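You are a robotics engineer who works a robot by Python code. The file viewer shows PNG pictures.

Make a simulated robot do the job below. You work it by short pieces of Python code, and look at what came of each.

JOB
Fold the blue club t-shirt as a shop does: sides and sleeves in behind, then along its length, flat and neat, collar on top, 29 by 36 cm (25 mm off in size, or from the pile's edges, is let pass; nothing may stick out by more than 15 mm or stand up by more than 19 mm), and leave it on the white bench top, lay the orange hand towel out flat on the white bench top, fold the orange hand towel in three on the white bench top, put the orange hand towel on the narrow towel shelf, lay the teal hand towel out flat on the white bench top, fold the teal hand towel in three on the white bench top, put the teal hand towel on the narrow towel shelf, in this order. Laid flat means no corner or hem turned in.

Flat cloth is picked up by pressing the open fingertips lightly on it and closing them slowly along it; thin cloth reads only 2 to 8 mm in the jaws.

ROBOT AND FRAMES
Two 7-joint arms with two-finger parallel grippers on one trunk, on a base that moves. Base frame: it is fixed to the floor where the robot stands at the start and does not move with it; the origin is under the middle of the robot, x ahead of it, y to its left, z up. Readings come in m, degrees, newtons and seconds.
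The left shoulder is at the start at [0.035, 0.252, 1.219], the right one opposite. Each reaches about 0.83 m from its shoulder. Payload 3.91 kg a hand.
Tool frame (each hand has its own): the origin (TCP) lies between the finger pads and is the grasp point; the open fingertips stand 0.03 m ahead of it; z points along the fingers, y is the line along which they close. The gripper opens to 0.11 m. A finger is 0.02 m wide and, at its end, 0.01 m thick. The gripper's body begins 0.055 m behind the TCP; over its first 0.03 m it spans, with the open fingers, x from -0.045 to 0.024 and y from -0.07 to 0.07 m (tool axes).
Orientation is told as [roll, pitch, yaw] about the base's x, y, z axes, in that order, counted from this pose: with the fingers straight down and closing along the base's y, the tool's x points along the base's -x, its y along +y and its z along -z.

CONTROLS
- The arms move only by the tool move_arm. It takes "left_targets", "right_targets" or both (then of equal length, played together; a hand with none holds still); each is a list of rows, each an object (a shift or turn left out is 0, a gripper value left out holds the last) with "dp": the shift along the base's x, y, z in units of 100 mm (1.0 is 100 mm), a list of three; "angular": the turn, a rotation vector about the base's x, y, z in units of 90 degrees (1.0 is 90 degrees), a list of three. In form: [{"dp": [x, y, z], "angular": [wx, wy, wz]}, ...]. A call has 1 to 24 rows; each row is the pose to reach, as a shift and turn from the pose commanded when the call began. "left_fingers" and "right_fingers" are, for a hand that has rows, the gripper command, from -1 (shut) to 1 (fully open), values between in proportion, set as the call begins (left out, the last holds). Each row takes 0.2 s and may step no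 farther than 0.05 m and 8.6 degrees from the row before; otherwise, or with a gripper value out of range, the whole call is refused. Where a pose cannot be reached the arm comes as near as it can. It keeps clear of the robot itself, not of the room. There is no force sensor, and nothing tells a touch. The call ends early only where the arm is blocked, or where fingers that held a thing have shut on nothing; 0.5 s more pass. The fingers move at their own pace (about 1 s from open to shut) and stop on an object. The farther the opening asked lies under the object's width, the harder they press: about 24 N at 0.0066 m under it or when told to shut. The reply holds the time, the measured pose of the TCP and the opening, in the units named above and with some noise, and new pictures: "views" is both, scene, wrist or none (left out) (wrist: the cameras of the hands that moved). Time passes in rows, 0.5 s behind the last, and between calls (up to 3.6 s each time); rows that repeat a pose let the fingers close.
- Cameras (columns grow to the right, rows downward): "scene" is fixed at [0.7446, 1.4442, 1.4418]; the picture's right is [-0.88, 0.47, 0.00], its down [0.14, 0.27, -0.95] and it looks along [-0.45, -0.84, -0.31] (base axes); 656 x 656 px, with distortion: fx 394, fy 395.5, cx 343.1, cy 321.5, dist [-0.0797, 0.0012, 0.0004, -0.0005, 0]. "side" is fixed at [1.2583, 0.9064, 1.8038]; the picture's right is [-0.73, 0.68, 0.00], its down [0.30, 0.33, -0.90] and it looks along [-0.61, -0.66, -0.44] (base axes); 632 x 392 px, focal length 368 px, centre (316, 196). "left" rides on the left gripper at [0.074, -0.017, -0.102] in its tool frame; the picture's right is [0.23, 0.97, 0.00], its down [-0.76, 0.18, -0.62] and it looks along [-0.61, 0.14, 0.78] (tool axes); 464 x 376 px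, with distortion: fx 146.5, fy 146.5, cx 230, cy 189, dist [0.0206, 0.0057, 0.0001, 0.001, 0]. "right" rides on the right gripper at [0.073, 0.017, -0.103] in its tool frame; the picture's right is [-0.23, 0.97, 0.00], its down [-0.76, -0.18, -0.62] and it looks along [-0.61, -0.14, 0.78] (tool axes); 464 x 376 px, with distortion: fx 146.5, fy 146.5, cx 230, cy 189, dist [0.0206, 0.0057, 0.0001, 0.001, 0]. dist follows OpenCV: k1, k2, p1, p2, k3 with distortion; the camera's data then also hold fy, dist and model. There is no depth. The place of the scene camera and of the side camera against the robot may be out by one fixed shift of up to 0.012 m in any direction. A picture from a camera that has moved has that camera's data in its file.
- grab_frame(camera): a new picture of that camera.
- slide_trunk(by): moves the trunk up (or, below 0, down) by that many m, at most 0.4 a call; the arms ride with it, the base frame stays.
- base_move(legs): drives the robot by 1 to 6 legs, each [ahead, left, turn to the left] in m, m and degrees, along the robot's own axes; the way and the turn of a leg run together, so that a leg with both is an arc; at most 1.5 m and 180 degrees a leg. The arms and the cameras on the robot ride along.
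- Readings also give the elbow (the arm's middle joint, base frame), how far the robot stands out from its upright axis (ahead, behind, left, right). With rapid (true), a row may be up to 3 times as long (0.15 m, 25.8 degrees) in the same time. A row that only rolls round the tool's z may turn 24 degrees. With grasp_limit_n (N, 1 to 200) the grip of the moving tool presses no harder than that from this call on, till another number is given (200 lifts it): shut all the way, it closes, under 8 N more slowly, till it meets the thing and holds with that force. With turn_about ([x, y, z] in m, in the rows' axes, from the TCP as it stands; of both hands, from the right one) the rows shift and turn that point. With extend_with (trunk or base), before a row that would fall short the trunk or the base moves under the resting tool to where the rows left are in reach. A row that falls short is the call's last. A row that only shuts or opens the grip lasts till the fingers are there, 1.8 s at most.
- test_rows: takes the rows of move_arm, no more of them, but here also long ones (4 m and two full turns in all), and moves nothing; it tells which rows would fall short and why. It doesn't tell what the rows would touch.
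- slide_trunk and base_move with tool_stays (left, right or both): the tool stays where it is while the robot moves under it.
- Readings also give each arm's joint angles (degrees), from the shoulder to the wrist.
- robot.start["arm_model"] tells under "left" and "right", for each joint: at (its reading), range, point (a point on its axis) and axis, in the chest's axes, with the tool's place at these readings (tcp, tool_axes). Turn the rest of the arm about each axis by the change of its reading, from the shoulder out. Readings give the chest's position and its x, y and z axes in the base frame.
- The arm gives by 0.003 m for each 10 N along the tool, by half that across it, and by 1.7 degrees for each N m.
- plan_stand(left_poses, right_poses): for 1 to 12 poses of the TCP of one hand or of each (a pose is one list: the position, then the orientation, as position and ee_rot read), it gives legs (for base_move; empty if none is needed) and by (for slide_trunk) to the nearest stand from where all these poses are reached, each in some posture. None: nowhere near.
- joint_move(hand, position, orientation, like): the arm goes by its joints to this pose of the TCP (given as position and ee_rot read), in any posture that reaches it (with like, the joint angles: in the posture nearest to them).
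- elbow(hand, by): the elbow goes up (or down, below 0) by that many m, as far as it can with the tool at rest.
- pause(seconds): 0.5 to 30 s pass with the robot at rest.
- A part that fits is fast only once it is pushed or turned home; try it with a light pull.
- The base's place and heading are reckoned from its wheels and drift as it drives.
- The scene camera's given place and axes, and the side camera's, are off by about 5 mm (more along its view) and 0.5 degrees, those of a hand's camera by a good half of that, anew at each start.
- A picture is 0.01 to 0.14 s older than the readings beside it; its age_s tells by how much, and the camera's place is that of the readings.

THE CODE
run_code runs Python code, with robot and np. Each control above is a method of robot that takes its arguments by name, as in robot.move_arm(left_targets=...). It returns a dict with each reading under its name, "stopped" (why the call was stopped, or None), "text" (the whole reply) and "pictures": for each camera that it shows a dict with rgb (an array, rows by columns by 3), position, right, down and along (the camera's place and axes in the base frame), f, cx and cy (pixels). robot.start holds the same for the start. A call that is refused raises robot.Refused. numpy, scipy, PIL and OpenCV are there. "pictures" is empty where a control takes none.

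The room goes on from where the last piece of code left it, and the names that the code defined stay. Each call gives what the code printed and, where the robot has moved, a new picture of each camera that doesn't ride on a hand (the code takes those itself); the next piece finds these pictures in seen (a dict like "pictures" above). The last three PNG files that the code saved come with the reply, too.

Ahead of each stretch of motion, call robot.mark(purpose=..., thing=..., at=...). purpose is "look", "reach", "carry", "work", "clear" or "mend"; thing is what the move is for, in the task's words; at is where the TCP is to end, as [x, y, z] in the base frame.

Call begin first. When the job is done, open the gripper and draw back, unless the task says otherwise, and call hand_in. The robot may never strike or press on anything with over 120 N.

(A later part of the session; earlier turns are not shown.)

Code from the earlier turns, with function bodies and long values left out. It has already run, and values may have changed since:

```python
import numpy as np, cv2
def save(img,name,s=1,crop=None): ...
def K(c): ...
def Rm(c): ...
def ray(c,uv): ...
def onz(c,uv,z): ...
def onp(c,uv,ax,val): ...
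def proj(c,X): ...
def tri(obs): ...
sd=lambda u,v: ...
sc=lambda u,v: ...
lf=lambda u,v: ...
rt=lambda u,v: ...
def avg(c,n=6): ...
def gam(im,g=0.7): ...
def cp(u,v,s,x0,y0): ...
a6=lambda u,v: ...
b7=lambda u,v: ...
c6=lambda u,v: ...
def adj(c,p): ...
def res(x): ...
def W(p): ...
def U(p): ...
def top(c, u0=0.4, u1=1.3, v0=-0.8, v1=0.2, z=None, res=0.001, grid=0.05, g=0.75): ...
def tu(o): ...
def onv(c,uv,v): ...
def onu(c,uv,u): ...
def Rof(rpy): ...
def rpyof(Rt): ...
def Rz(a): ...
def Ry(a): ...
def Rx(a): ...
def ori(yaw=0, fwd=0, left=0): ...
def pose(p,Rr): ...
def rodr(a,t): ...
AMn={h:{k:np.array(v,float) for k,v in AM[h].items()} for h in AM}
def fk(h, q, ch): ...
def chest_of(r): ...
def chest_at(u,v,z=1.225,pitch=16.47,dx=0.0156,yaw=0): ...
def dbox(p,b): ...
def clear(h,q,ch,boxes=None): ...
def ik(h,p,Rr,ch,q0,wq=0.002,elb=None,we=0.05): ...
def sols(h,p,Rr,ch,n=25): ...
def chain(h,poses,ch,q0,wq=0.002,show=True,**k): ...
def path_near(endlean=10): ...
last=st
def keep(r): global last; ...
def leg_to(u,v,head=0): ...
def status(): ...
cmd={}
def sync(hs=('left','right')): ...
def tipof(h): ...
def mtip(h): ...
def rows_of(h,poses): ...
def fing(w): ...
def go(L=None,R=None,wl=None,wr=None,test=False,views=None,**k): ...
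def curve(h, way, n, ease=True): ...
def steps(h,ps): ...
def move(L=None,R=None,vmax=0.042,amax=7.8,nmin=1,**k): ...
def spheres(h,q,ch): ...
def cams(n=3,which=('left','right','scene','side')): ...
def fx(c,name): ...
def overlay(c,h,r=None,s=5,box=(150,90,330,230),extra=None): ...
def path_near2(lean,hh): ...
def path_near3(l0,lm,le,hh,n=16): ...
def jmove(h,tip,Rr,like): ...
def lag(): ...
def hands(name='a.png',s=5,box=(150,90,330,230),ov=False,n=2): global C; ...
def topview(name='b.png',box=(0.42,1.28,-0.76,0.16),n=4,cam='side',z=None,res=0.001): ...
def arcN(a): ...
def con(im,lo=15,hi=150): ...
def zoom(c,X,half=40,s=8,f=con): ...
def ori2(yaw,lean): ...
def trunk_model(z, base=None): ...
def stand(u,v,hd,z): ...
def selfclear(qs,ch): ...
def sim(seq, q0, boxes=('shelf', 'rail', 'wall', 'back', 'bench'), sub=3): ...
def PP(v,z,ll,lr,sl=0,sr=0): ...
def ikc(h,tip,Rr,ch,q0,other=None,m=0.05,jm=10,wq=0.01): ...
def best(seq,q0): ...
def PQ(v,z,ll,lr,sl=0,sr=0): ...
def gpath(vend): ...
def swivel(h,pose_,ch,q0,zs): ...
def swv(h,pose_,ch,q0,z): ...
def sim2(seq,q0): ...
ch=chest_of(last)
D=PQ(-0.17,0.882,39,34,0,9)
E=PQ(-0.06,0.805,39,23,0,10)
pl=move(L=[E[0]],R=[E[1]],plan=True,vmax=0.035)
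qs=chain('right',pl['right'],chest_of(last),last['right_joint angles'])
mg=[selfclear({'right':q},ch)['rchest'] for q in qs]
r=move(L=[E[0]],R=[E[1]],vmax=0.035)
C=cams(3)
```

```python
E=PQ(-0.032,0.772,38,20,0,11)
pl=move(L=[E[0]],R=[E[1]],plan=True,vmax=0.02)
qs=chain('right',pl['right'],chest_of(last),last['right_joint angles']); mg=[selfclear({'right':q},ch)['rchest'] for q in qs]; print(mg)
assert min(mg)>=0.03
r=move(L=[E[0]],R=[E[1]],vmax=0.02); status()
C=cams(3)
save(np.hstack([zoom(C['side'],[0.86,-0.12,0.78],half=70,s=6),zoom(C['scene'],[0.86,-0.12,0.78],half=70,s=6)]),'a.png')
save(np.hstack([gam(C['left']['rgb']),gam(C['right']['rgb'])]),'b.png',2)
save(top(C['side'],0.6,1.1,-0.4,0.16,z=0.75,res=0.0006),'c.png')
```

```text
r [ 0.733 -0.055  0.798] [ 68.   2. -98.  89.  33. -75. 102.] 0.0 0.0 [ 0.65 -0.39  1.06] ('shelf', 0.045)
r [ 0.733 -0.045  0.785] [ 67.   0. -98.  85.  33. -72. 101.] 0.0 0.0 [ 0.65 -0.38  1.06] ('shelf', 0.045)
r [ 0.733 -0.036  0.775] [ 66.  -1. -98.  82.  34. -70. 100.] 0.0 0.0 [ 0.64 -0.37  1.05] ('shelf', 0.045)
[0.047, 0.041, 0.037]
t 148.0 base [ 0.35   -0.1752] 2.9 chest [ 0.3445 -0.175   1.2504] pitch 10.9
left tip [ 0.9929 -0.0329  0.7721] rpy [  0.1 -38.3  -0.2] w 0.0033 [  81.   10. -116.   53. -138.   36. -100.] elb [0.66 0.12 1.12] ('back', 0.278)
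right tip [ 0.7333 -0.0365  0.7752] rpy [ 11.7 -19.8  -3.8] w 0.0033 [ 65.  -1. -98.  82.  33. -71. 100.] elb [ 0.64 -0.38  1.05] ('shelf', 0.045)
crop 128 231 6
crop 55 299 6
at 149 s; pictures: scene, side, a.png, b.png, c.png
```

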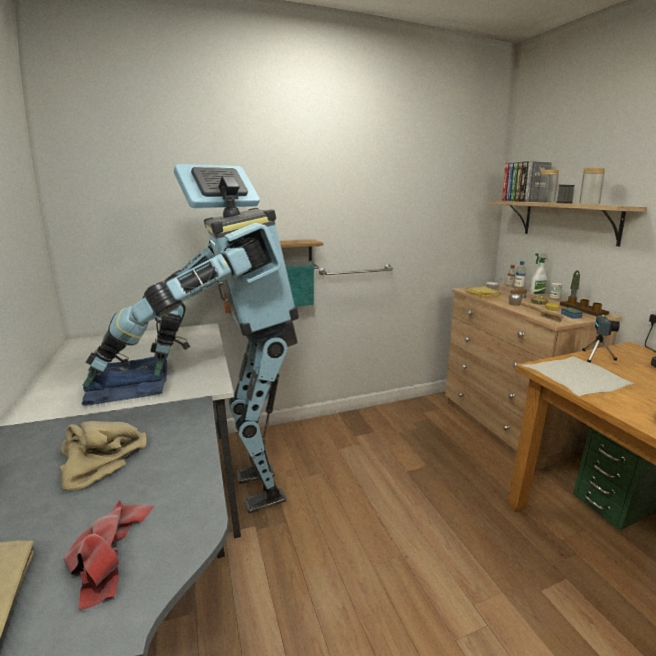

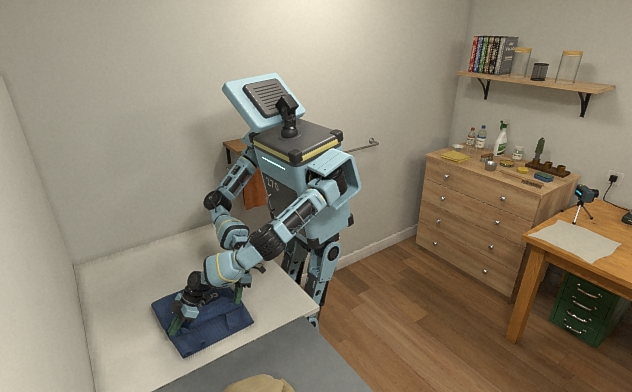

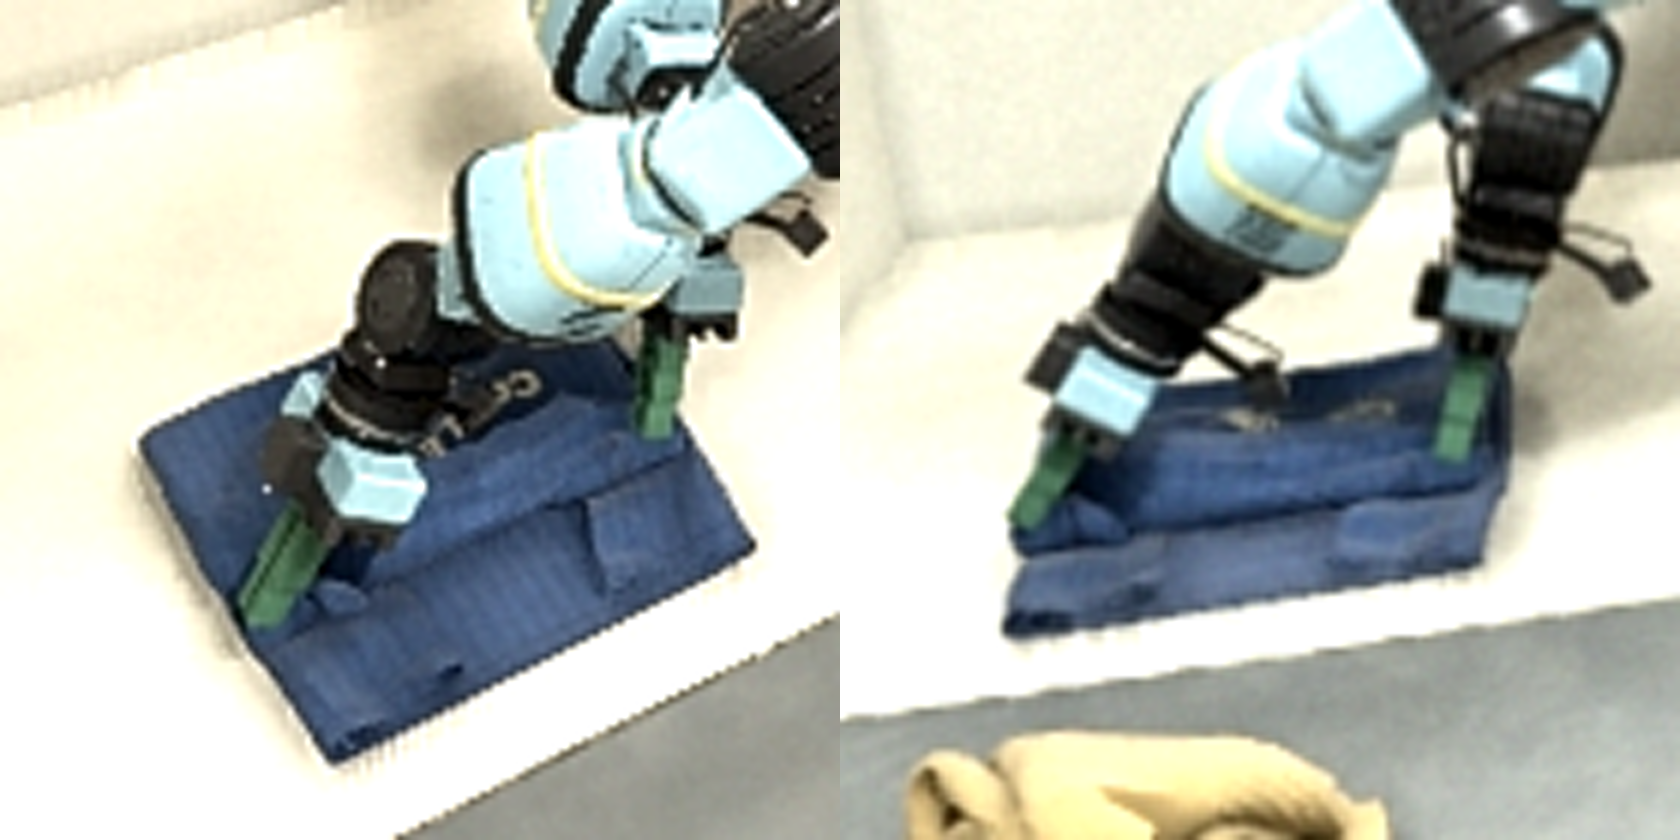

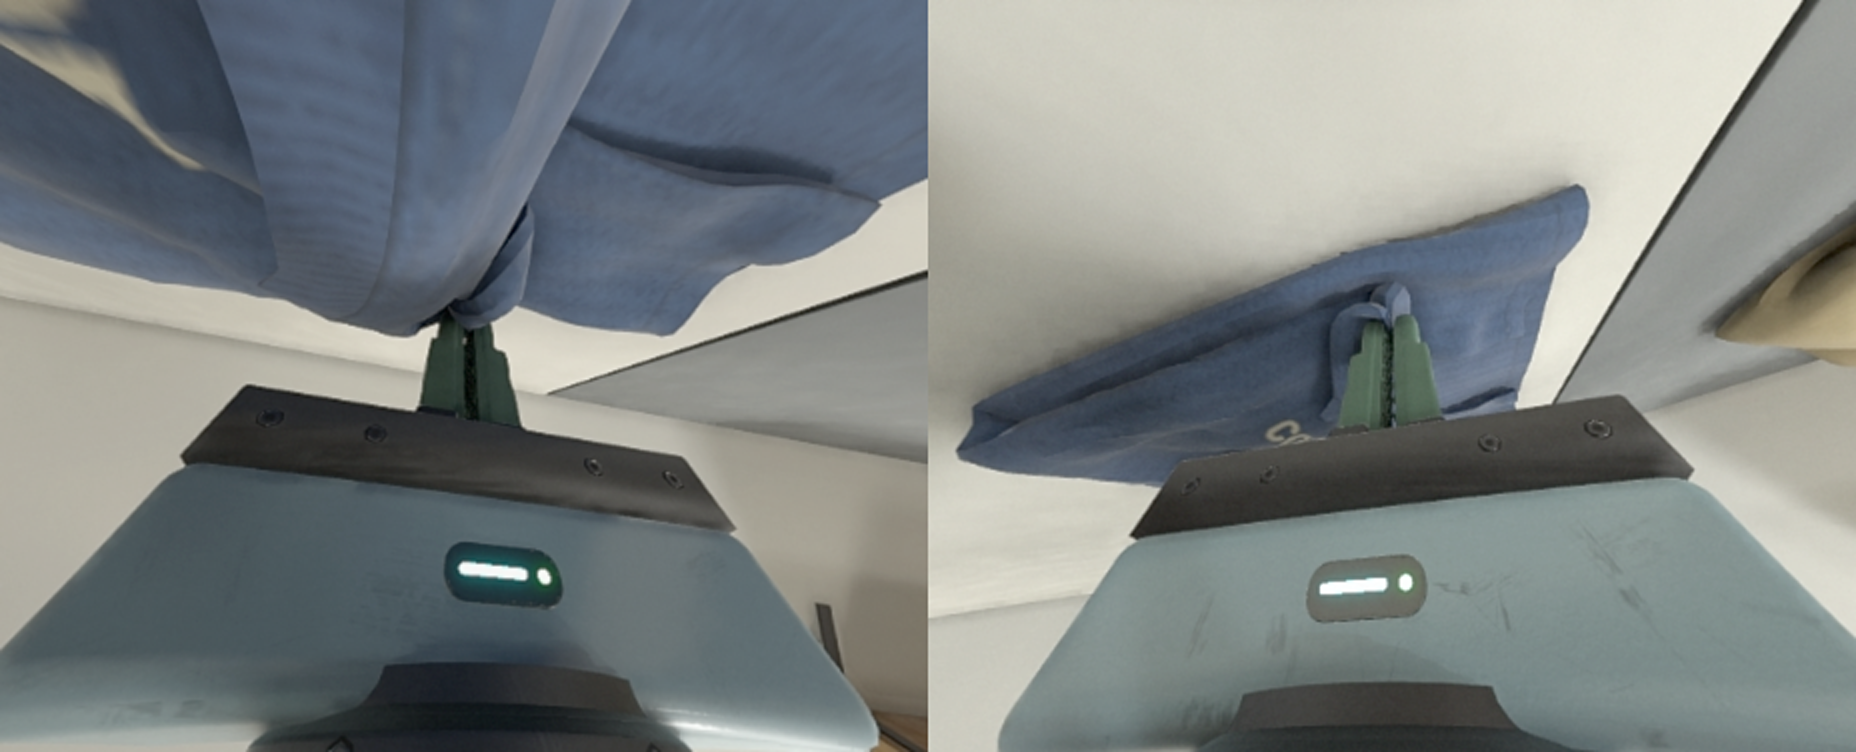

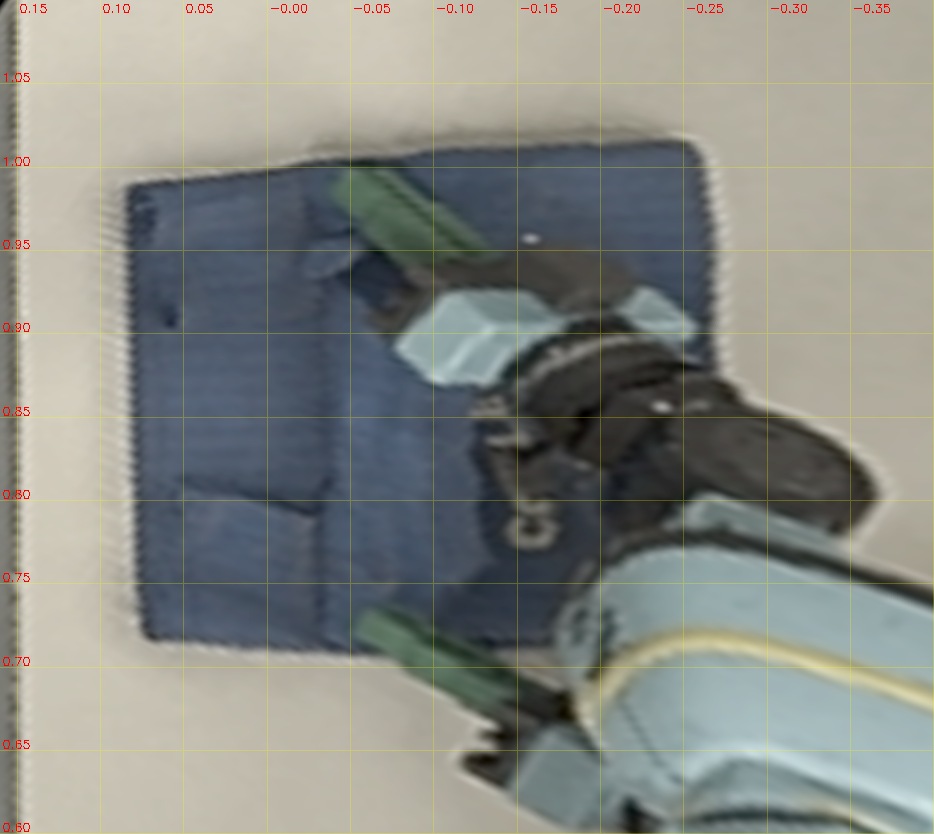

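```python
robot.mark(purpose='clear',thing='blue club t-shirt',at=list(W([0.86,-0.08,0.84])))
L0,R0_=(tipof('left'),cmd['left'][1]),(tipof('right'),cmd['right'][1])
r=go([L0],[R0_],wl=0.024,wr=0.024); status()
Lp=([0.965,-0.06,0.835],ori(0,30)); Rp=([0.735,-0.10,0.835],ori(0,20,11))
Lm=([0.99,-0.034,0.80],ori(0,37)); Rm_=([0.733,-0.042,0.80],ori(0,20,11))
pl=move(L=[Lm,Lp],R=[Rm_,Rp],plan=True)
ch=chest_of(last)
qs=chain('right',pl['right'],ch,last['right_joint angles']); ql=chain('left',pl['left'],ch,last['left_joint angles']); print([selfclear({'right':a,'left':b},ch) for a,b in zip(qs,ql)])
r=move(L=[Lm,Lp],R=[Rm_,Rp]); status()
C=cams(3)
save(np.hstack([zoom(C['side'],[0.86,-0.12,0.78],half=70,s=6),zoom(C['scene'],[0.86,-0.12,0.78],half=70,s=6)]),'a.png')
save(np.hstack([gam(C['left']['rgb']),gam(C['right']['rgb'])]),'b.png',2)
save(top(C['side'],0.6,1.1,-0.4,0.16,z=0.755,res=0.0006),'c.png')
```

```text
t 149.4 base [ 0.35   -0.1751] 2.9 chest [ 0.3447 -0.1746  1.2503] pitch 10.9
left tip [ 0.9929 -0.0321  0.772 ] rpy [  0.4 -37.8  -0.4] w 0.0244 [  81.   10. -116.   53. -137.   36. -101.] elb [0.66 0.12 1.12] ('back', 0.278)
right tip [ 0.733  -0.0364  0.7752] rpy [ 11.7 -19.8  -3.8] w 0.0237 [ 65.  -1. -98.  82.  33. -71. 100.] elb [ 0.64 -0.38  1.05] ('shelf', 0.045)
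r [ 0.733 -0.043  0.802] [ 67.   1. -96.  87.  35. -74. 100.] 0.0 0.0 [ 0.65 -0.39  1.06] ('shelf', 0.045)
r [ 0.734 -0.068  0.825] [ 69.   6. -95.  95.  36. -77. 101.] 0.0 0.0 [ 0.66 -0.41  1.07] ('shelf', 0.045)
r [ 0.735 -0.1    0.835] [ 70.  11. -95. 101.  37. -78. 101.] 0.0 0.0 [ 0.66 -0.45  1.08] ('shelf', 0.045)
l [ 0.991 -0.034  0.796] [  84.   12. -115.   59. -135.   39. -101.] 0.0 0.0 [0.66 0.14 1.14] ('back', 0.279)
l [ 0.98  -0.043  0.82 ] [  87.   13. -114.   63. -128.   44. -106.] 0.0 0.0 [0.67 0.14 1.16] ('back', 0.283)
l [ 0.965 -0.06   0.835] [  89.   13. -113.   67. -123.   48. -107.] 0.0 0.0 [0.67 0.14 1.17] ('back', 0.293)
[{'rchest': 0.044, 'rhead': 0.2, 'lchest': 0.081, 'lhead': 0.171, 'arms': 0.052}, {'rchest': 0.057, 'rhead': 0.2, 'lchest': 0.084, 'lhead': 0.163, 'arms': 0.061}, {'rchest': 0.072, 'rhead': 0.204, 'lchest': 0.084, 'lhead': 0.156, 'arms': 0.064}]
t 151.6 base [ 0.35   -0.1751] 2.9 chest [ 0.3452 -0.1745  1.2498] pitch 11.0
left tip [ 0.9647 -0.0604  0.8353] rpy [  0.  -30.2  -0.1] w 0.0244 [  90.   13. -114.   67. -124.   48. -107.] elb [0.67 0.14 1.17] ('back', 0.294)
right tip [ 0.7346 -0.1002  0.8345] rpy [ 11.6 -19.8  -3.8] w 0.0237 [ 71.  11. -96. 102.  37. -78. 101.] elb [ 0.67 -0.45  1.08] ('shelf', 0.045)
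crop 128 231 6
crop 55 299 6
at 152 s; pictures: scene, side, a.png, b.png, c.png
```

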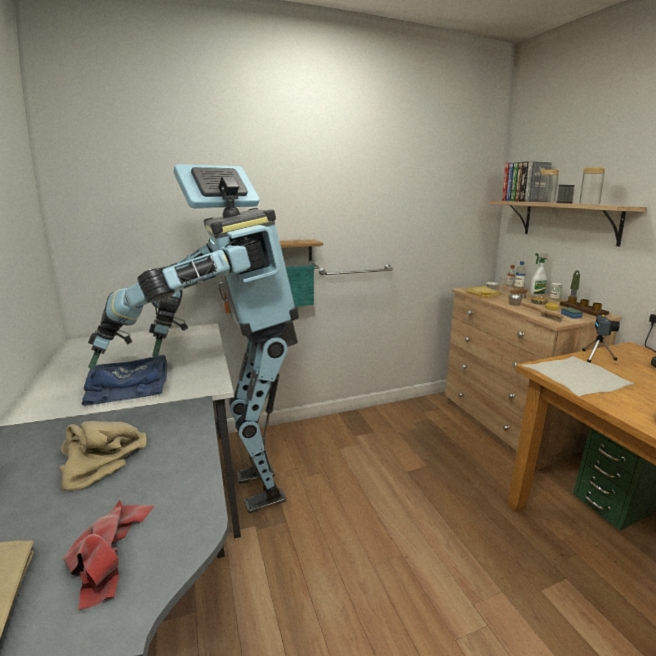

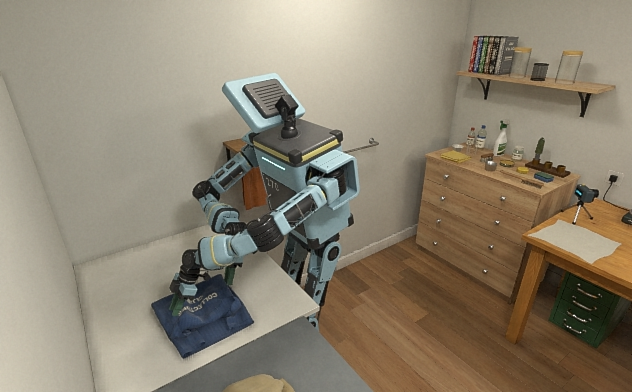

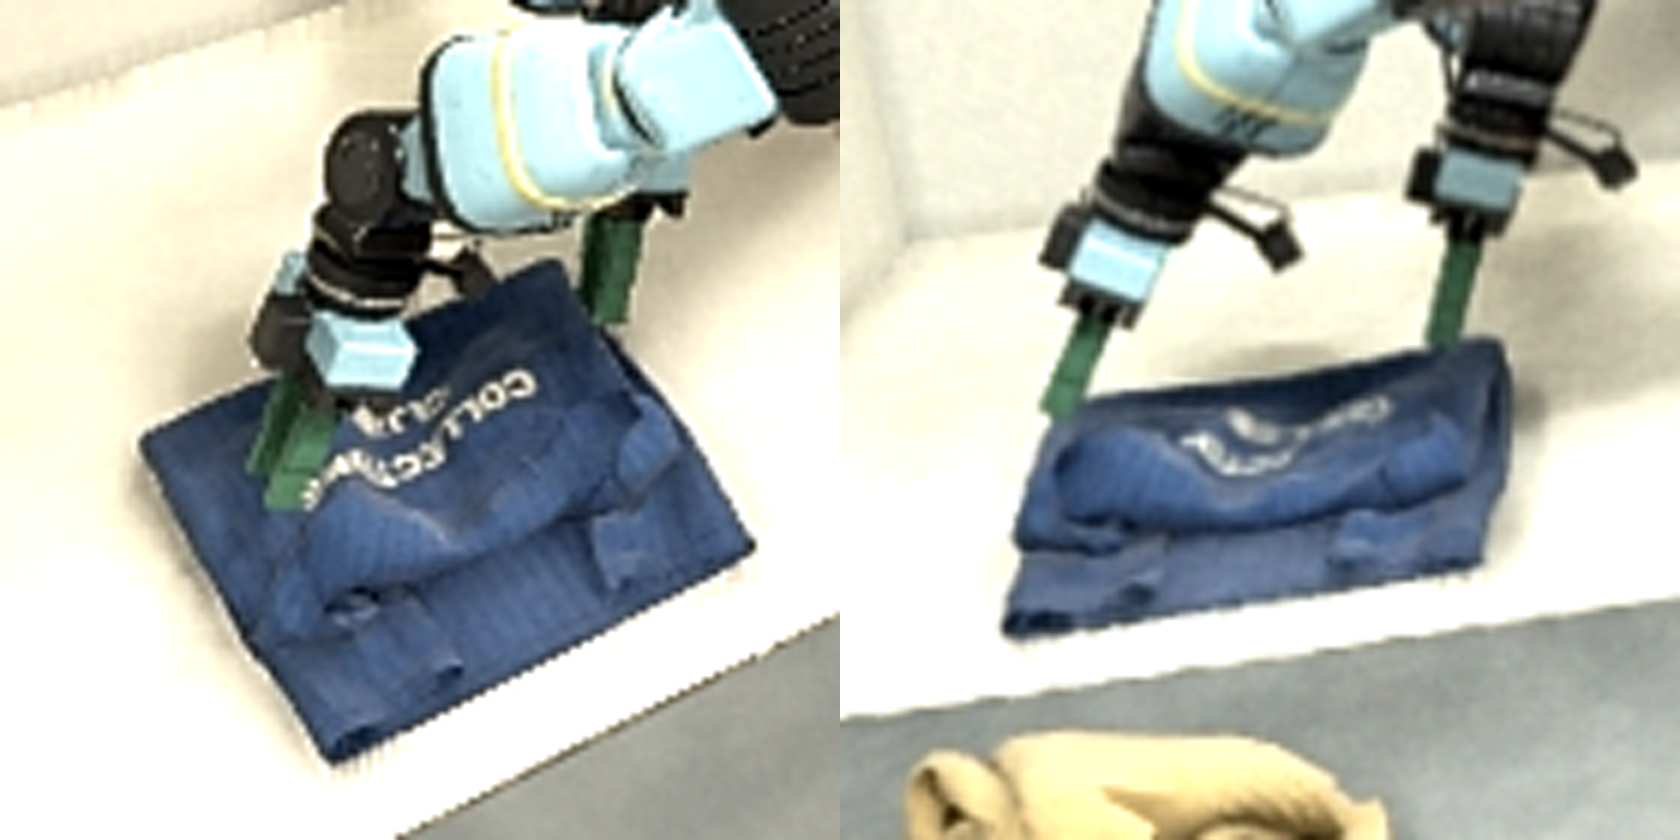

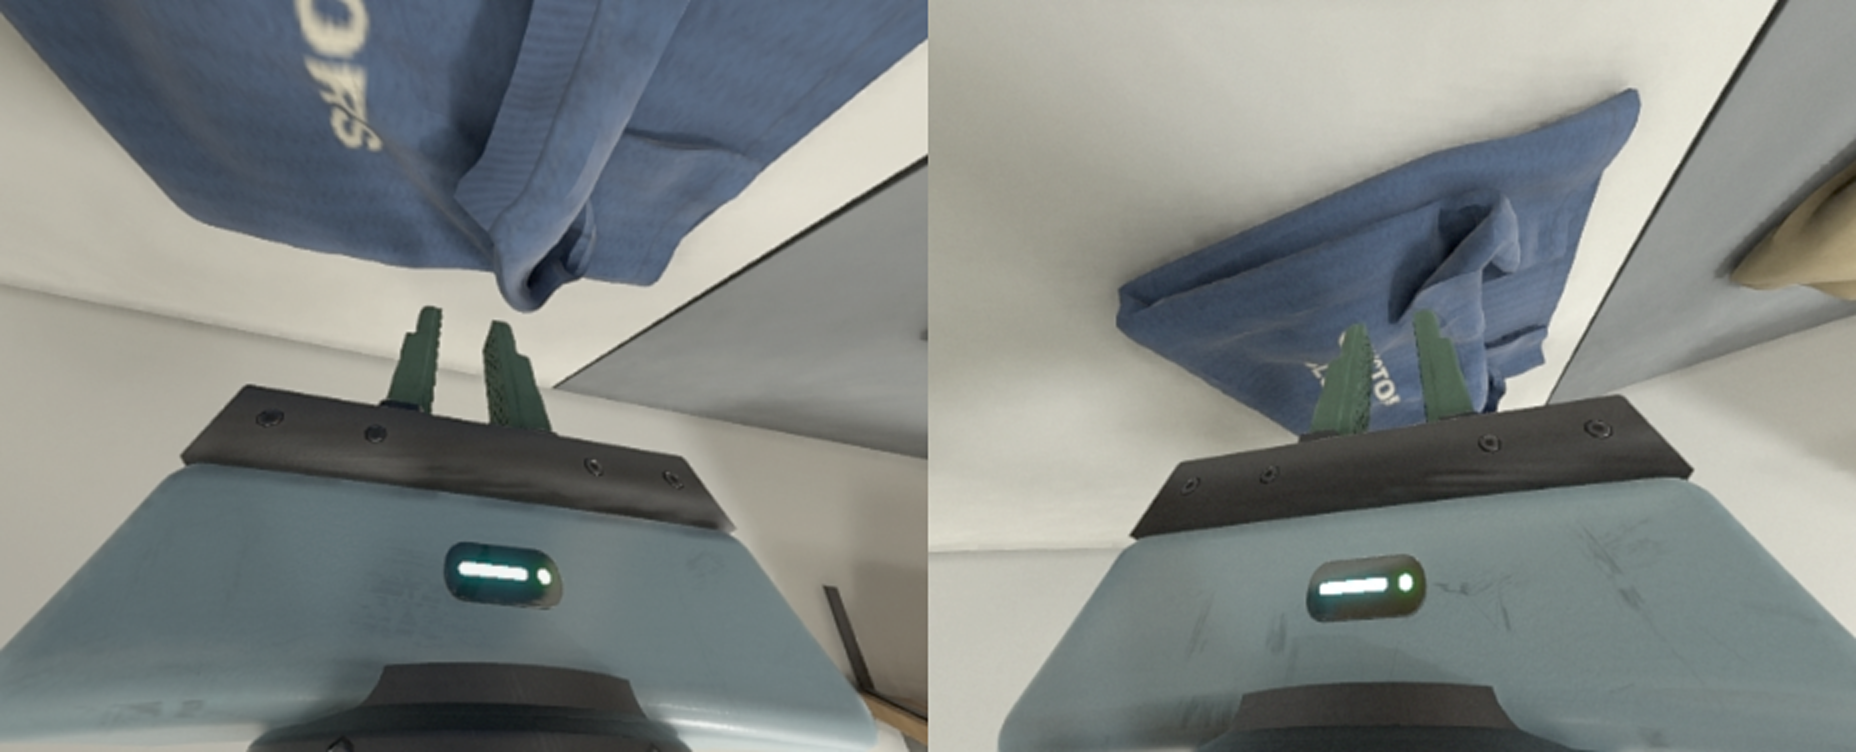

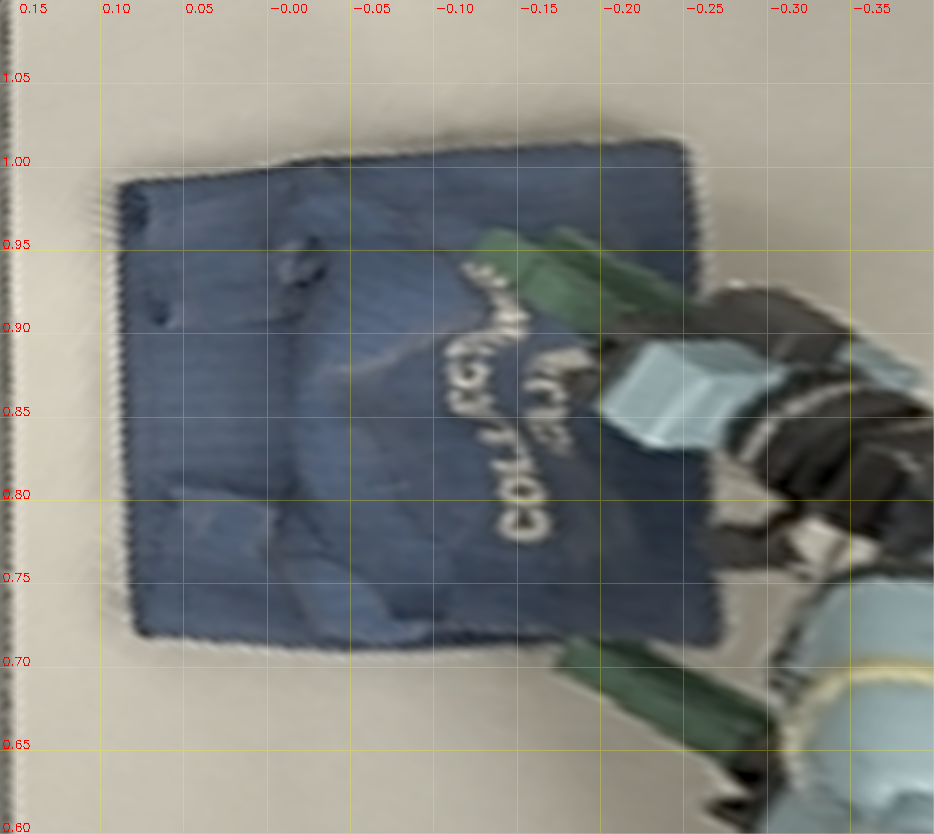

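```python
C=cams(6)
save(np.hstack([zoom(C['side'],[0.86,-0.08,0.76],half=55,s=8)]),'a.png',1.3)
save(np.hstack([zoom(C['scene'],[0.86,-0.08,0.76],half=48,s=16)])[350:1200],'b.png',1)
a=cv2.resize(gam(C['left']['rgb'],0.6)[0:170,130:400],None,fx=5,fy=5,interpolation=cv2.INTER_CUBIC); b=cv2.resize(gam(C['right']['rgb'],0.6)[60:230,90:360],None,fx=5,fy=5,interpolation=cv2.INTER_CUBIC)
save(np.vstack([a,b]),'c.png')
```

```text
crop 147 256 8
crop 77 329 16
at 152 s; pictures: a.png, b.png, c.png
```

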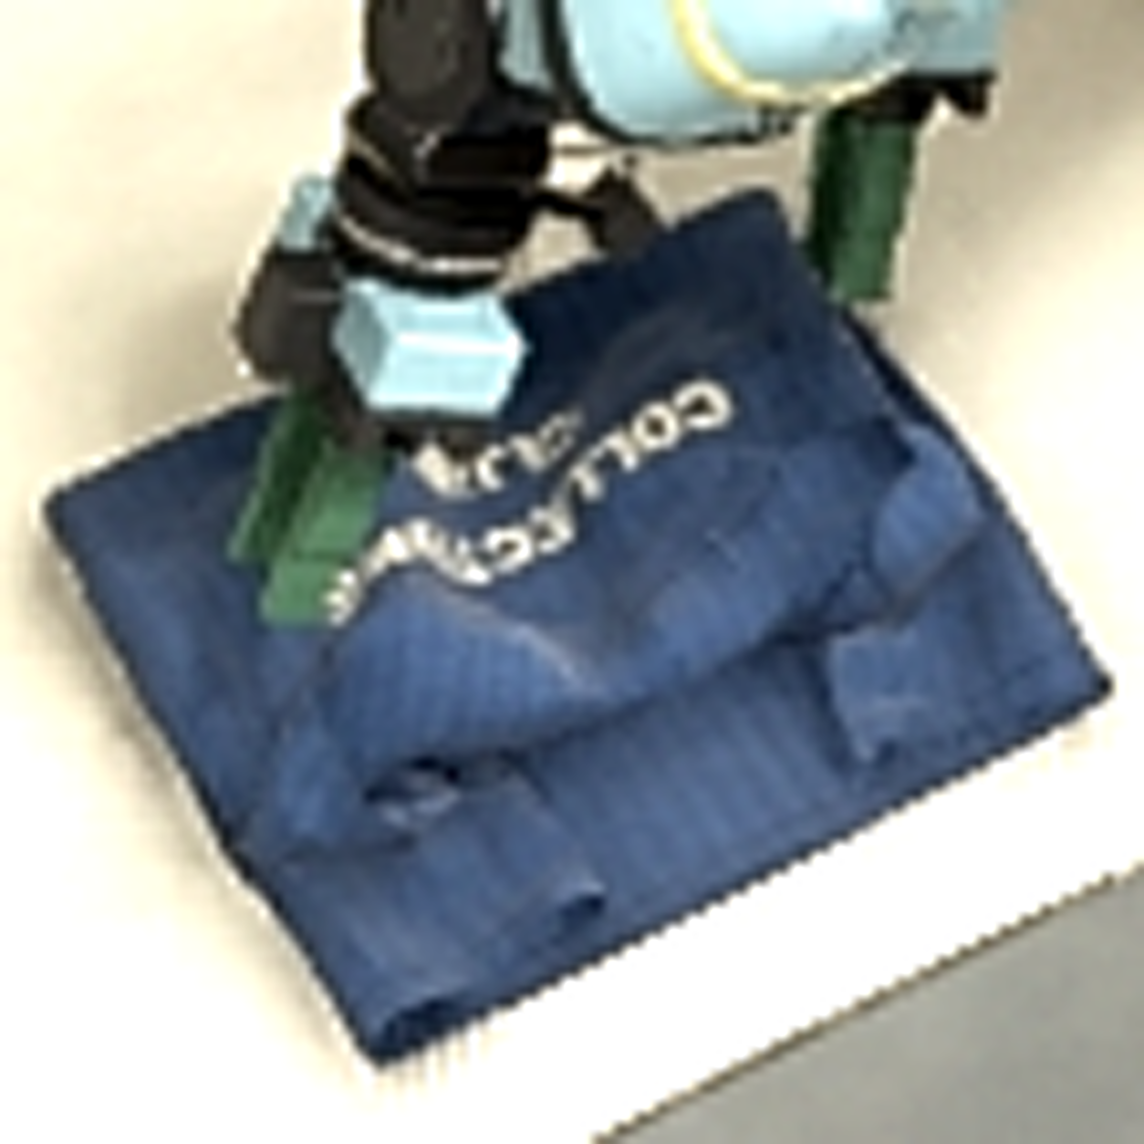

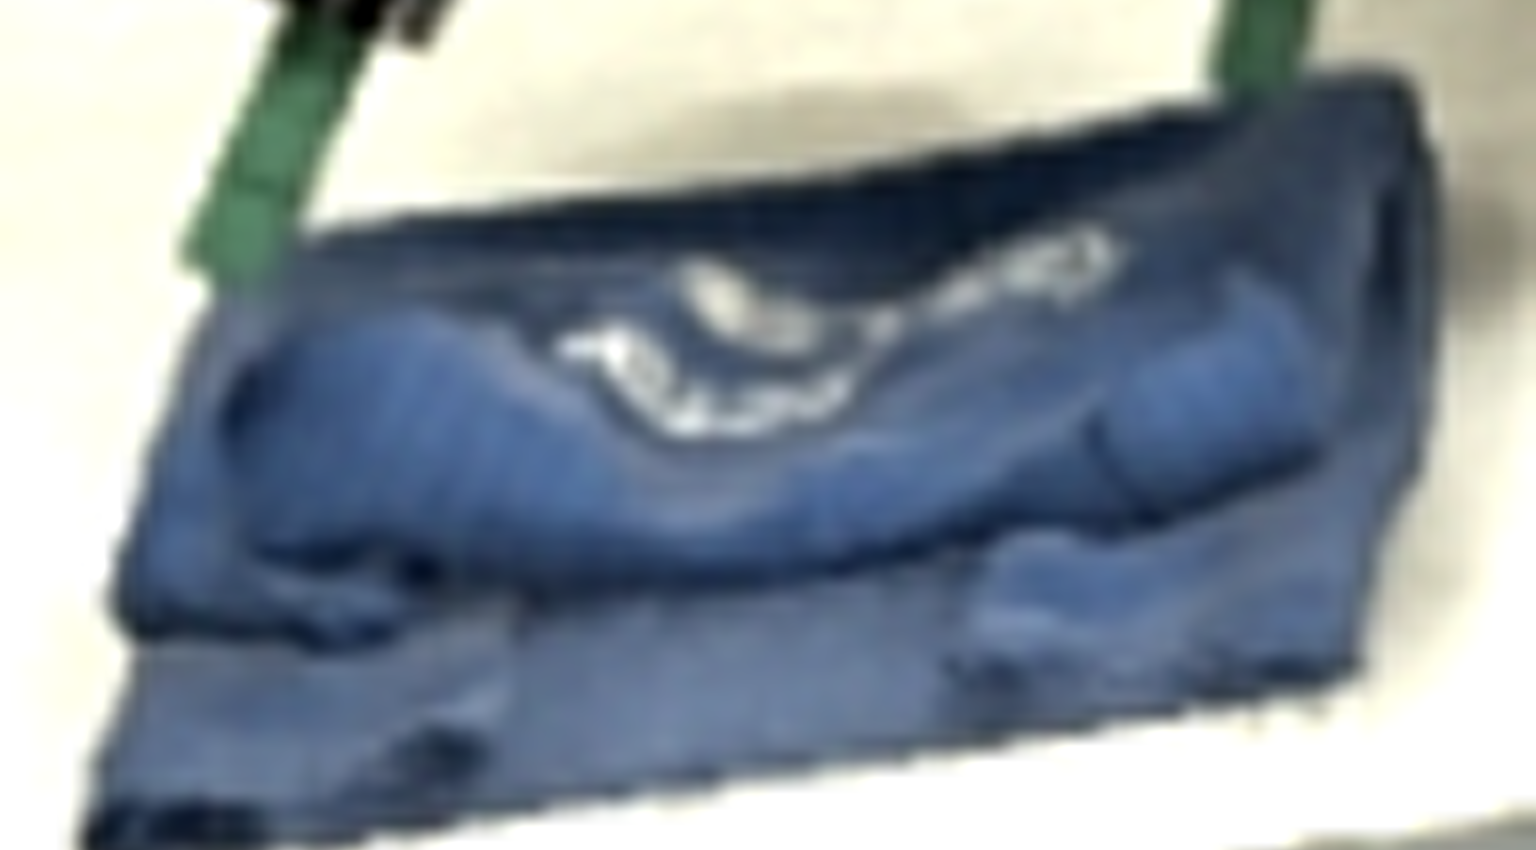

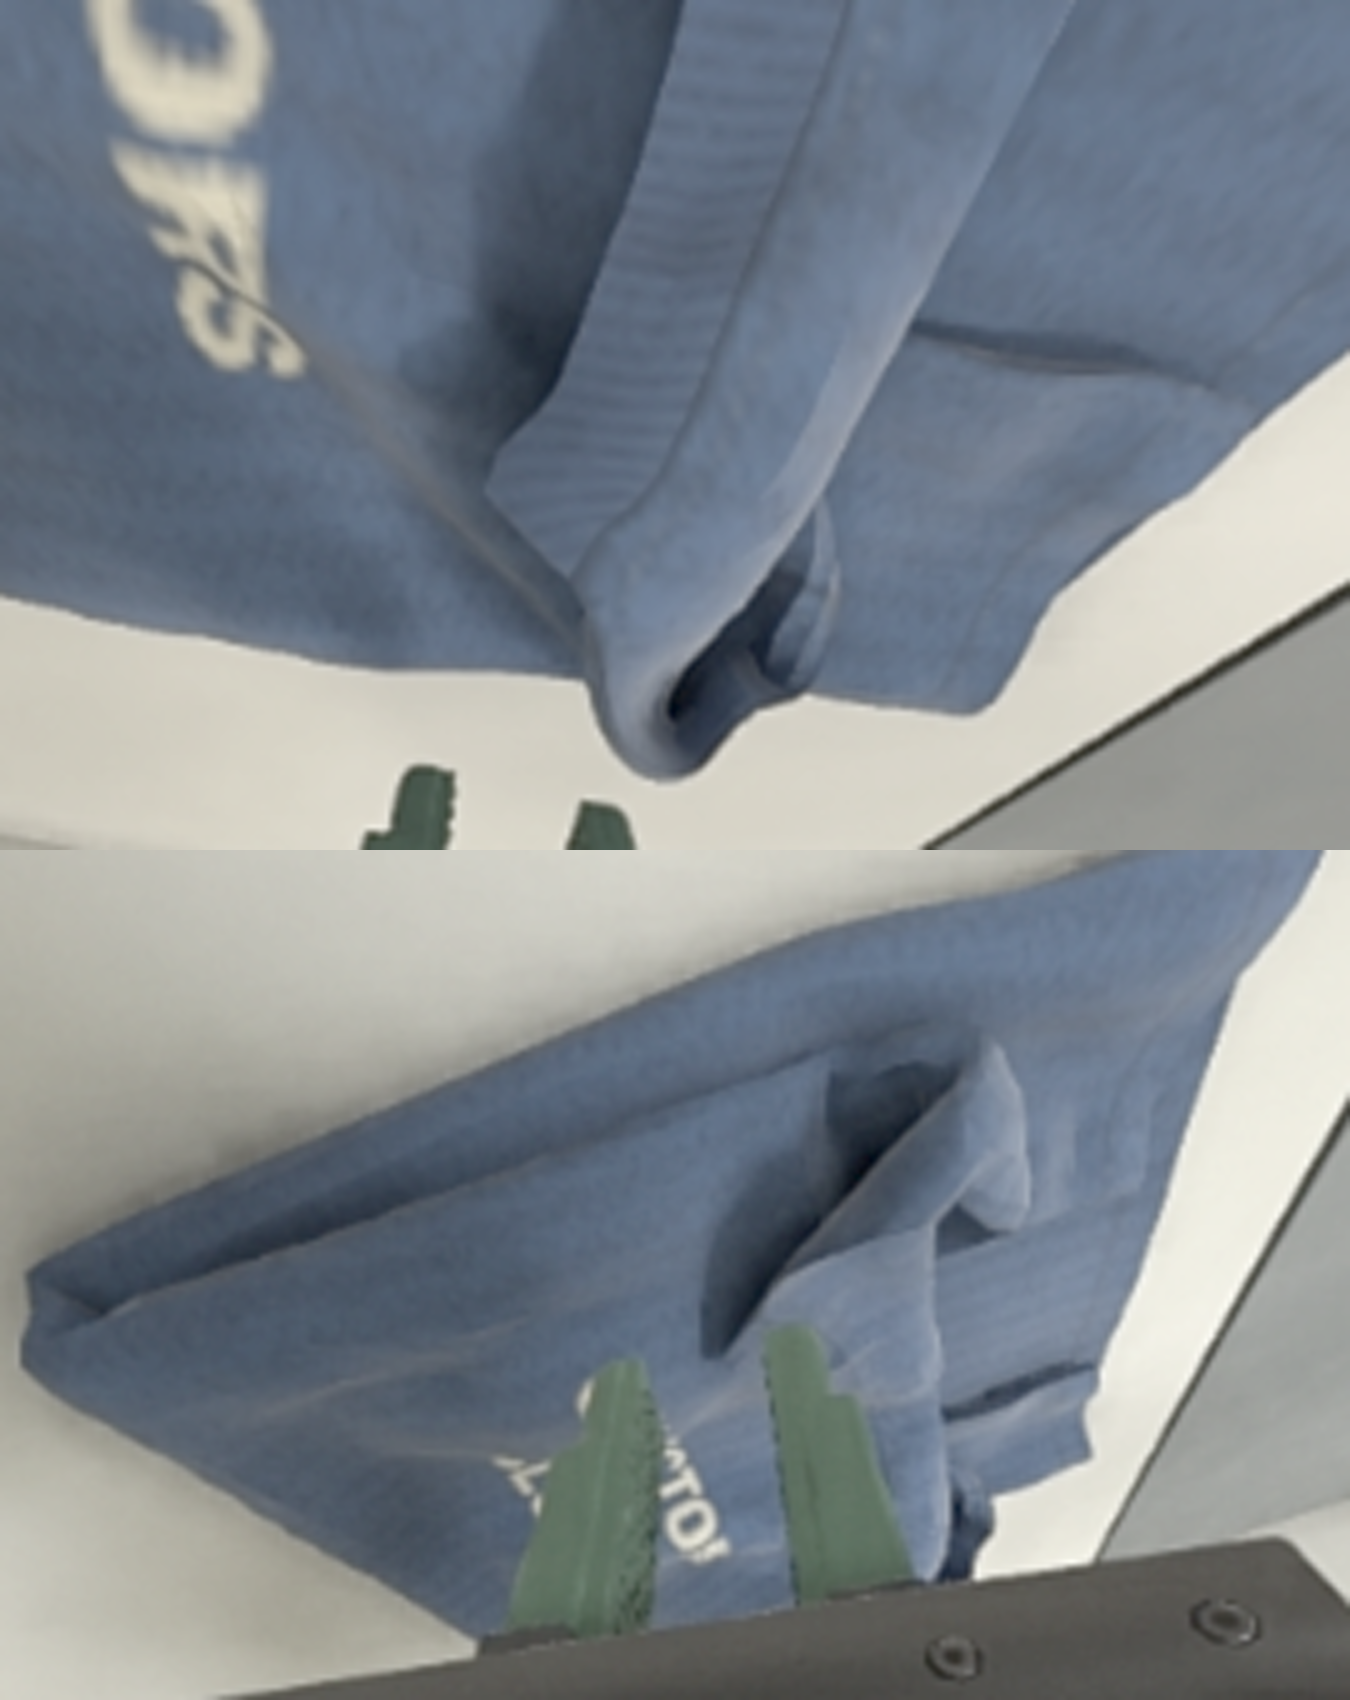

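```python
sd=lambda x,y:(C['side'],cp(x,y,10.4,147,256)); sc=lambda x,y:(C['scene'],cp(x,y+350,16,77,329))
lc=lambda x,y:(C['left'],cp(x,y,5,130,0)); rc=lambda x,y:(C['right'],cp(x,y-850,5,90,60))
for n,o in dict(C=[sd(707,402),sc(1090,255)],C3=[sd(707,402),sc(1090,255),rc(600,1400)],T=[sd(470,572),sc(700,418)],T3=[sd(470,572),rc(672,1497)],O=[sd(432,548),rc(692,1525)],O2=[sd(432,548),lc(180,30)],B=[sd(432,465),sc(708,285)],S=[sd(340,605),lc(240,335)],tipL=[sd(400,572),lc(488,490)],tipR=[sd(772,452),rc(707,1355)],cornerR=[sd(910,425),sc(1245,280),rc(790,1280)],foldnear=[sd(765,190),sc(1400,75),rc(22,1355)]).items(): print(n,*tu(o))
print('hem', [U(onz(*o,0.741)) for o in (sd(380,1068),sd(1112,688))])
```

```text
C [ 0.7896 -0.1308  0.7766] [0.0009, 0.0009]
C3 [ 0.7896 -0.1336  0.7752] [0.0014, 0.0009, 0.0007]
T [ 0.8888 -0.1276  0.746 ] [0.0014, 0.0014]
T3 [ 0.8911 -0.129   0.7477] [0.0035, 0.0035]
O [ 0.9011 -0.1274  0.7625] [0.0005, 0.0005]
O2 [ 0.8993 -0.1314  0.7582] [0.0017, 0.0017]
B [ 0.8881 -0.1672  0.7673] [0.0001, 0.0001]
S [ 0.9373 -0.1284  0.7539] [0.0002, 0.0002]
tipL [ 0.9214 -0.0767  0.8007] [0.0021, 0.0021]
tipR [ 0.7818 -0.0951  0.7758] [0.0047, 0.0047]
cornerR [ 0.7429 -0.0665  0.7921] [0.0116, 0.0014, 0.0112]
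foldnear [ 0.7182 -0.253   0.7683] [0.0005, 0.0025, 0.0022]
hem [array([0.9871, 0.0762, 0.741 ]), array([0.7137, 0.0634, 0.741 ])]
at 152 s; pictures: none, as the robot has not moved
```

```python
print(AMn['left']['range'],AMn['right']['range'])
q0={h:last[h+'_joint angles'] for h in('left','right')}
S2=(0.35,-0.1751,2.9,1.25)
L0=(mtip('left'),cmd['left'][1]); R0_=(mtip('right'),cmd['right'][1])
for yl,yr in((-90,90),):
    Ra=([0.80,-0.18,0.83],ori(45,10,22)); Rb=([0.845,-0.20,0.80],ori(90,0,30)); Rc=([0.845,-0.195,0.764],ori(90,0,30))
    La=([0.92,-0.07,0.85],ori(-45,15)); Lb=([0.86,-0.10,0.84],ori(-90,0)); Lc=([0.855,-0.115,0.775],ori(-90,0)); Ld=([0.855,0.09,0.755],ori(-90,0))
    q=sim2([(S2,L0,R0_),(S2,La,Ra),(S2,Lb,Rb),(S2,Lc,Rc),(S2,Ld,Rc)],q0)
```

```text
[[ -66.  170.]
 [ -23.  147.]
 [-147.  147.]
 [   2.  144.]
 [-164.  164.]
 [-115.  115.]
 [-172.  172.]] [[ -66.  170.]
 [ -23.  147.]
 [-147.  147.]
 [   2.  144.]
 [-164.  164.]
 [-115.  115.]
 [-172.  172.]]
(0.35, -0.175, 2.9, 1.25) [ 0.965 -0.06   0.835] {}
       l [  90   13 -114   69 -124   49 -106] e0.000 [0.67 0.14 1.17] r [ 71  11 -96 102  37 -78 101] e0.000 [ 0.67 -0.45  1.08]
(0.35, -0.175, 2.9, 1.25) [ 0.92 -0.07  0.85] {'rshelf': 0.026}
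       l [  95   12 -114   70 -102   56 -162] e0.000 [0.68 0.14 1.2 ] r [  81   28 -101   98   61  -49   39] e0.000 [ 0.67 -0.54  1.13]
(0.35, -0.175, 2.9, 1.25) [ 0.86 -0.1   0.84] {'rshelf': 0.024}
       l [ 113    0 -145   89  -98   33 -170] e0.026 [0.69 0.08 1.29] r [ 76  26 -95  76  93 -46 -46] e0.000 [ 0.67 -0.53  1.11]
(0.35, -0.175, 2.9, 1.25) [ 0.855 -0.115  0.775] {'rshelf': 0.029}
       l [ 103   -2 -145   81 -102   33 -170] e0.026 [0.69 0.06 1.23] r [ 72  23 -95  69  94 -44 -50] e0.000 [ 0.66 -0.51  1.09]
(0.35, -0.175, 2.9, 1.25) [0.855 0.09  0.755] {'rshelf': 0.033}
       l [ 100   24 -145   88 -126   31 -170] e0.027 [0.66 0.21 1.21] r [ 72  23 -95  69  94 -44 -50] e0.000 [ 0.66 -0.51  1.09]
at 152 s; pictures: none, as the robot has not moved
```

```python
Ra=([0.79,-0.17,0.83],ori(40,12,22)); Rb=([0.842,-0.205,0.80],ori(88,3,33)); Rc=([0.842,-0.20,0.764],ori(90,0,33))
La=([0.92,-0.06,0.85],ori(45,15,-4)); Lb=([0.86,-0.10,0.835],ori(90,0,-8)); Lc=([0.855,-0.117,0.775],ori(90,0,-8)); Ld=([0.855,0.09,0.755],ori(90,0,-8))
q=sim2([(S2,L0,R0_),(S2,La,Ra),(S2,Lb,Rb),(S2,Lc,Rc),(S2,Ld,Rc)],q0)
r=move(L=[La,Lb],R=[Ra,Rb],test=True)
```

```text
(0.35, -0.175, 2.9, 1.25) [ 0.965 -0.06   0.835] {}
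       l [  90   13 -114   69 -124   49 -106] e0.000 [0.67 0.14 1.17] r [ 71  11 -96 102  37 -78 101] e0.000 [ 0.67 -0.45  1.08]
(0.35, -0.175, 2.9, 1.25) [ 0.92 -0.06  0.85] {'rshelf': 0.028}
       l [  88   18 -102   72 -108   59  -76] e0.000 [0.67 0.17 1.17] r [  80   27 -102  100   56  -50   49] e0.000 [ 0.67 -0.53  1.13]
(0.35, -0.175, 2.9, 1.25) [ 0.86  -0.1    0.835] {'rshelf': 0.02}
       l [ 84  15 -96  70 -97  68 -37] e0.000 [0.66 0.15 1.14] r [ 76  29 -97  80  92 -39 -42] e0.000 [ 0.66 -0.55  1.11]
(0.35, -0.175, 2.9, 1.25) [ 0.855 -0.117  0.775] {'rshelf': 0.023, 'arms': 0.035}
       l [ 78  10 -98  60 -99  63 -40] e0.000 [0.66 0.12 1.11] r [ 72  25 -95  70  98 -41 -54] e0.000 [ 0.66 -0.52  1.09]
(0.35, -0.175, 2.9, 1.25) [0.855 0.09  0.755] {'rshelf': 0.028}
       l [ 76  33 -97  65 -94  59 -60] e0.000 [0.61 0.25 1.12] r [ 72  25 -95  70  98 -41 -54] e0.000 [ 0.66 -0.52  1.09]
every row is in reach
at 152 s; pictures: scene, side
```

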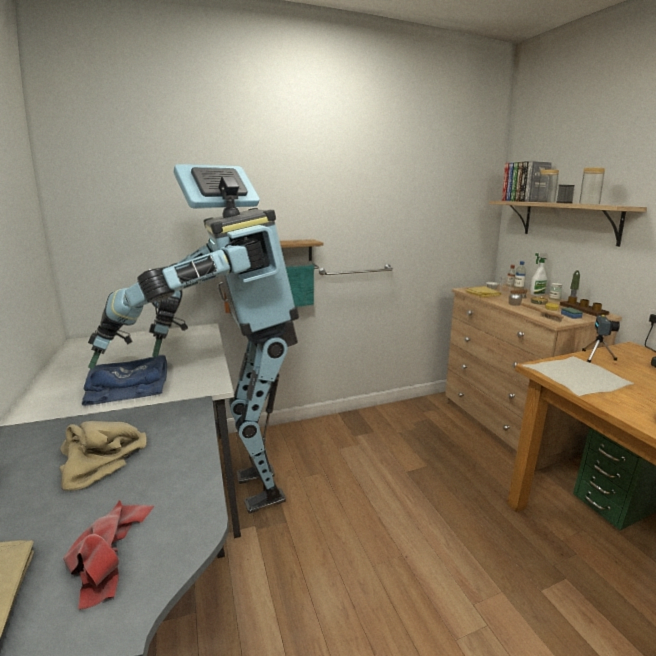

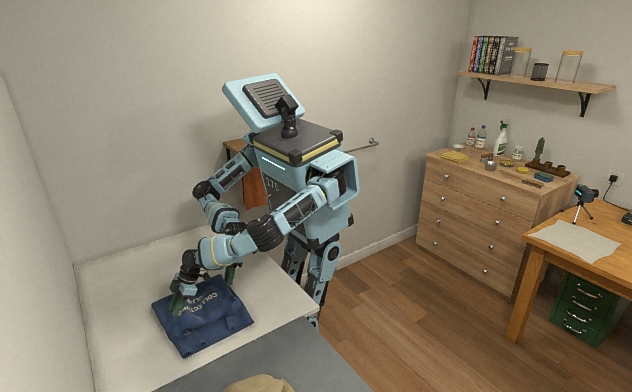

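```python
Ra=([0.80,-0.145,0.825],ori(45,10,16)); Rb=([0.842,-0.196,0.797],ori(88,2,27)); Rc=([0.842,-0.195,0.766],ori(90,0,27))
La=([0.92,-0.05,0.85],ori(45,15,-5)); Lb=([0.857,-0.105,0.828],ori(90,0,-12)); Lc=([0.855,-0.117,0.775],ori(90,0,-12))
q=sim2([(S2,L0,R0_),(S2,La,Ra),(S2,Lb,Rb),(S2,Lc,Rc)],q0)
robot.mark(purpose='reach',thing='blue club t-shirt (pin the pile, stroke the collar out)',at=list(W([0.855,-0.117,0.805])))
r=move(L=[La,Lb],R=[Ra,Rb],wl=0.11,wr=0.10); status()
assert not r.get('stopped')
Lb2=([0.855,-0.115,0.81],ori(90,0,-12))
r=move(L=[Lb2],R=[Rc],vmax=0.015); status()
C=cams(3)
save(np.hstack([zoom(C['side'],[0.86,-0.12,0.78],half=70,s=6),zoom(C['scene'],[0.86,-0.12,0.78],half=70,s=6)]),'a.png')
save(np.hstack([gam(C['left']['rgb']),gam(C['right']['rgb'])]),'b.png',2)
```

```text
(0.35, -0.175, 2.9, 1.25) [ 0.965 -0.06   0.835] {}
       l [  90   13 -114   69 -124   49 -106] e0.000 [0.67 0.14 1.17] r [ 71  11 -96 102  37 -78 101] e0.000 [ 0.67 -0.45  1.08]
(0.35, -0.175, 2.9, 1.25) [ 0.92 -0.05  0.85] {'arms': 0.03}
       l [  88   20 -102   73 -108   58  -77] e0.000 [0.66 0.18 1.17] r [  81   19 -100   92   60  -57   41] e0.000 [ 0.69 -0.49  1.13]
(0.35, -0.175, 2.9, 1.25) [ 0.857 -0.105  0.828] {'rshelf': 0.029, 'arms': 0.034}
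       l [ 82  17 -96  70 -96  64 -39] e0.000 [0.66 0.16 1.14] r [ 77  26 -97  78  87 -45 -36] e0.000 [ 0.67 -0.53  1.11]
(0.35, -0.175, 2.9, 1.25) [ 0.855 -0.117  0.775] {'rshelf': 0.031, 'arms': 0.029}
       l [ 77  12 -97  62 -97  60 -43] e0.000 [0.66 0.13 1.11] r [ 73  22 -96  71  90 -45 -45] e0.000 [ 0.67 -0.51  1.09]
t 155.9 base [ 0.35   -0.1751] 2.9 chest [ 0.3458 -0.1746  1.2491] pitch 11.1
left tip [ 0.8571 -0.1064  0.8279] rpy [ 0.1 11.9 90.2] w 0.1099 [ 82.  16. -95.  69. -96.  65. -40.] elb [0.66 0.16 1.13] ('back', 0.312)
right tip [ 0.842  -0.1968  0.7965] rpy [ -1.  -26.9  87.5] w 0.1003 [  79.   25. -101.   78.   90.  -43.  -36.] elb [ 0.67 -0.53  1.12] ('shelf', 0.031)
t 157.6 base [ 0.35   -0.1752] 2.9 chest [ 0.3456 -0.1745  1.2492] pitch 11.1
left tip [ 0.8547 -0.1166  0.8102] rpy [ 0.1 12.  90.1] w 0.1099 [ 80.  14. -95.  66. -97.  63. -40.] elb [0.66 0.14 1.12] ('back', 0.314)
right tip [ 0.8418 -0.1956  0.766 ] rpy [  0.  -27.2  89.9] w 0.1003 [ 75.  22. -99.  70.  93. -43. -46.] elb [ 0.67 -0.51  1.1 ] ('shelf', 0.035)
crop 128 231 6
crop 55 299 6
at 158 s; pictures: scene, side, a.png, b.png
```

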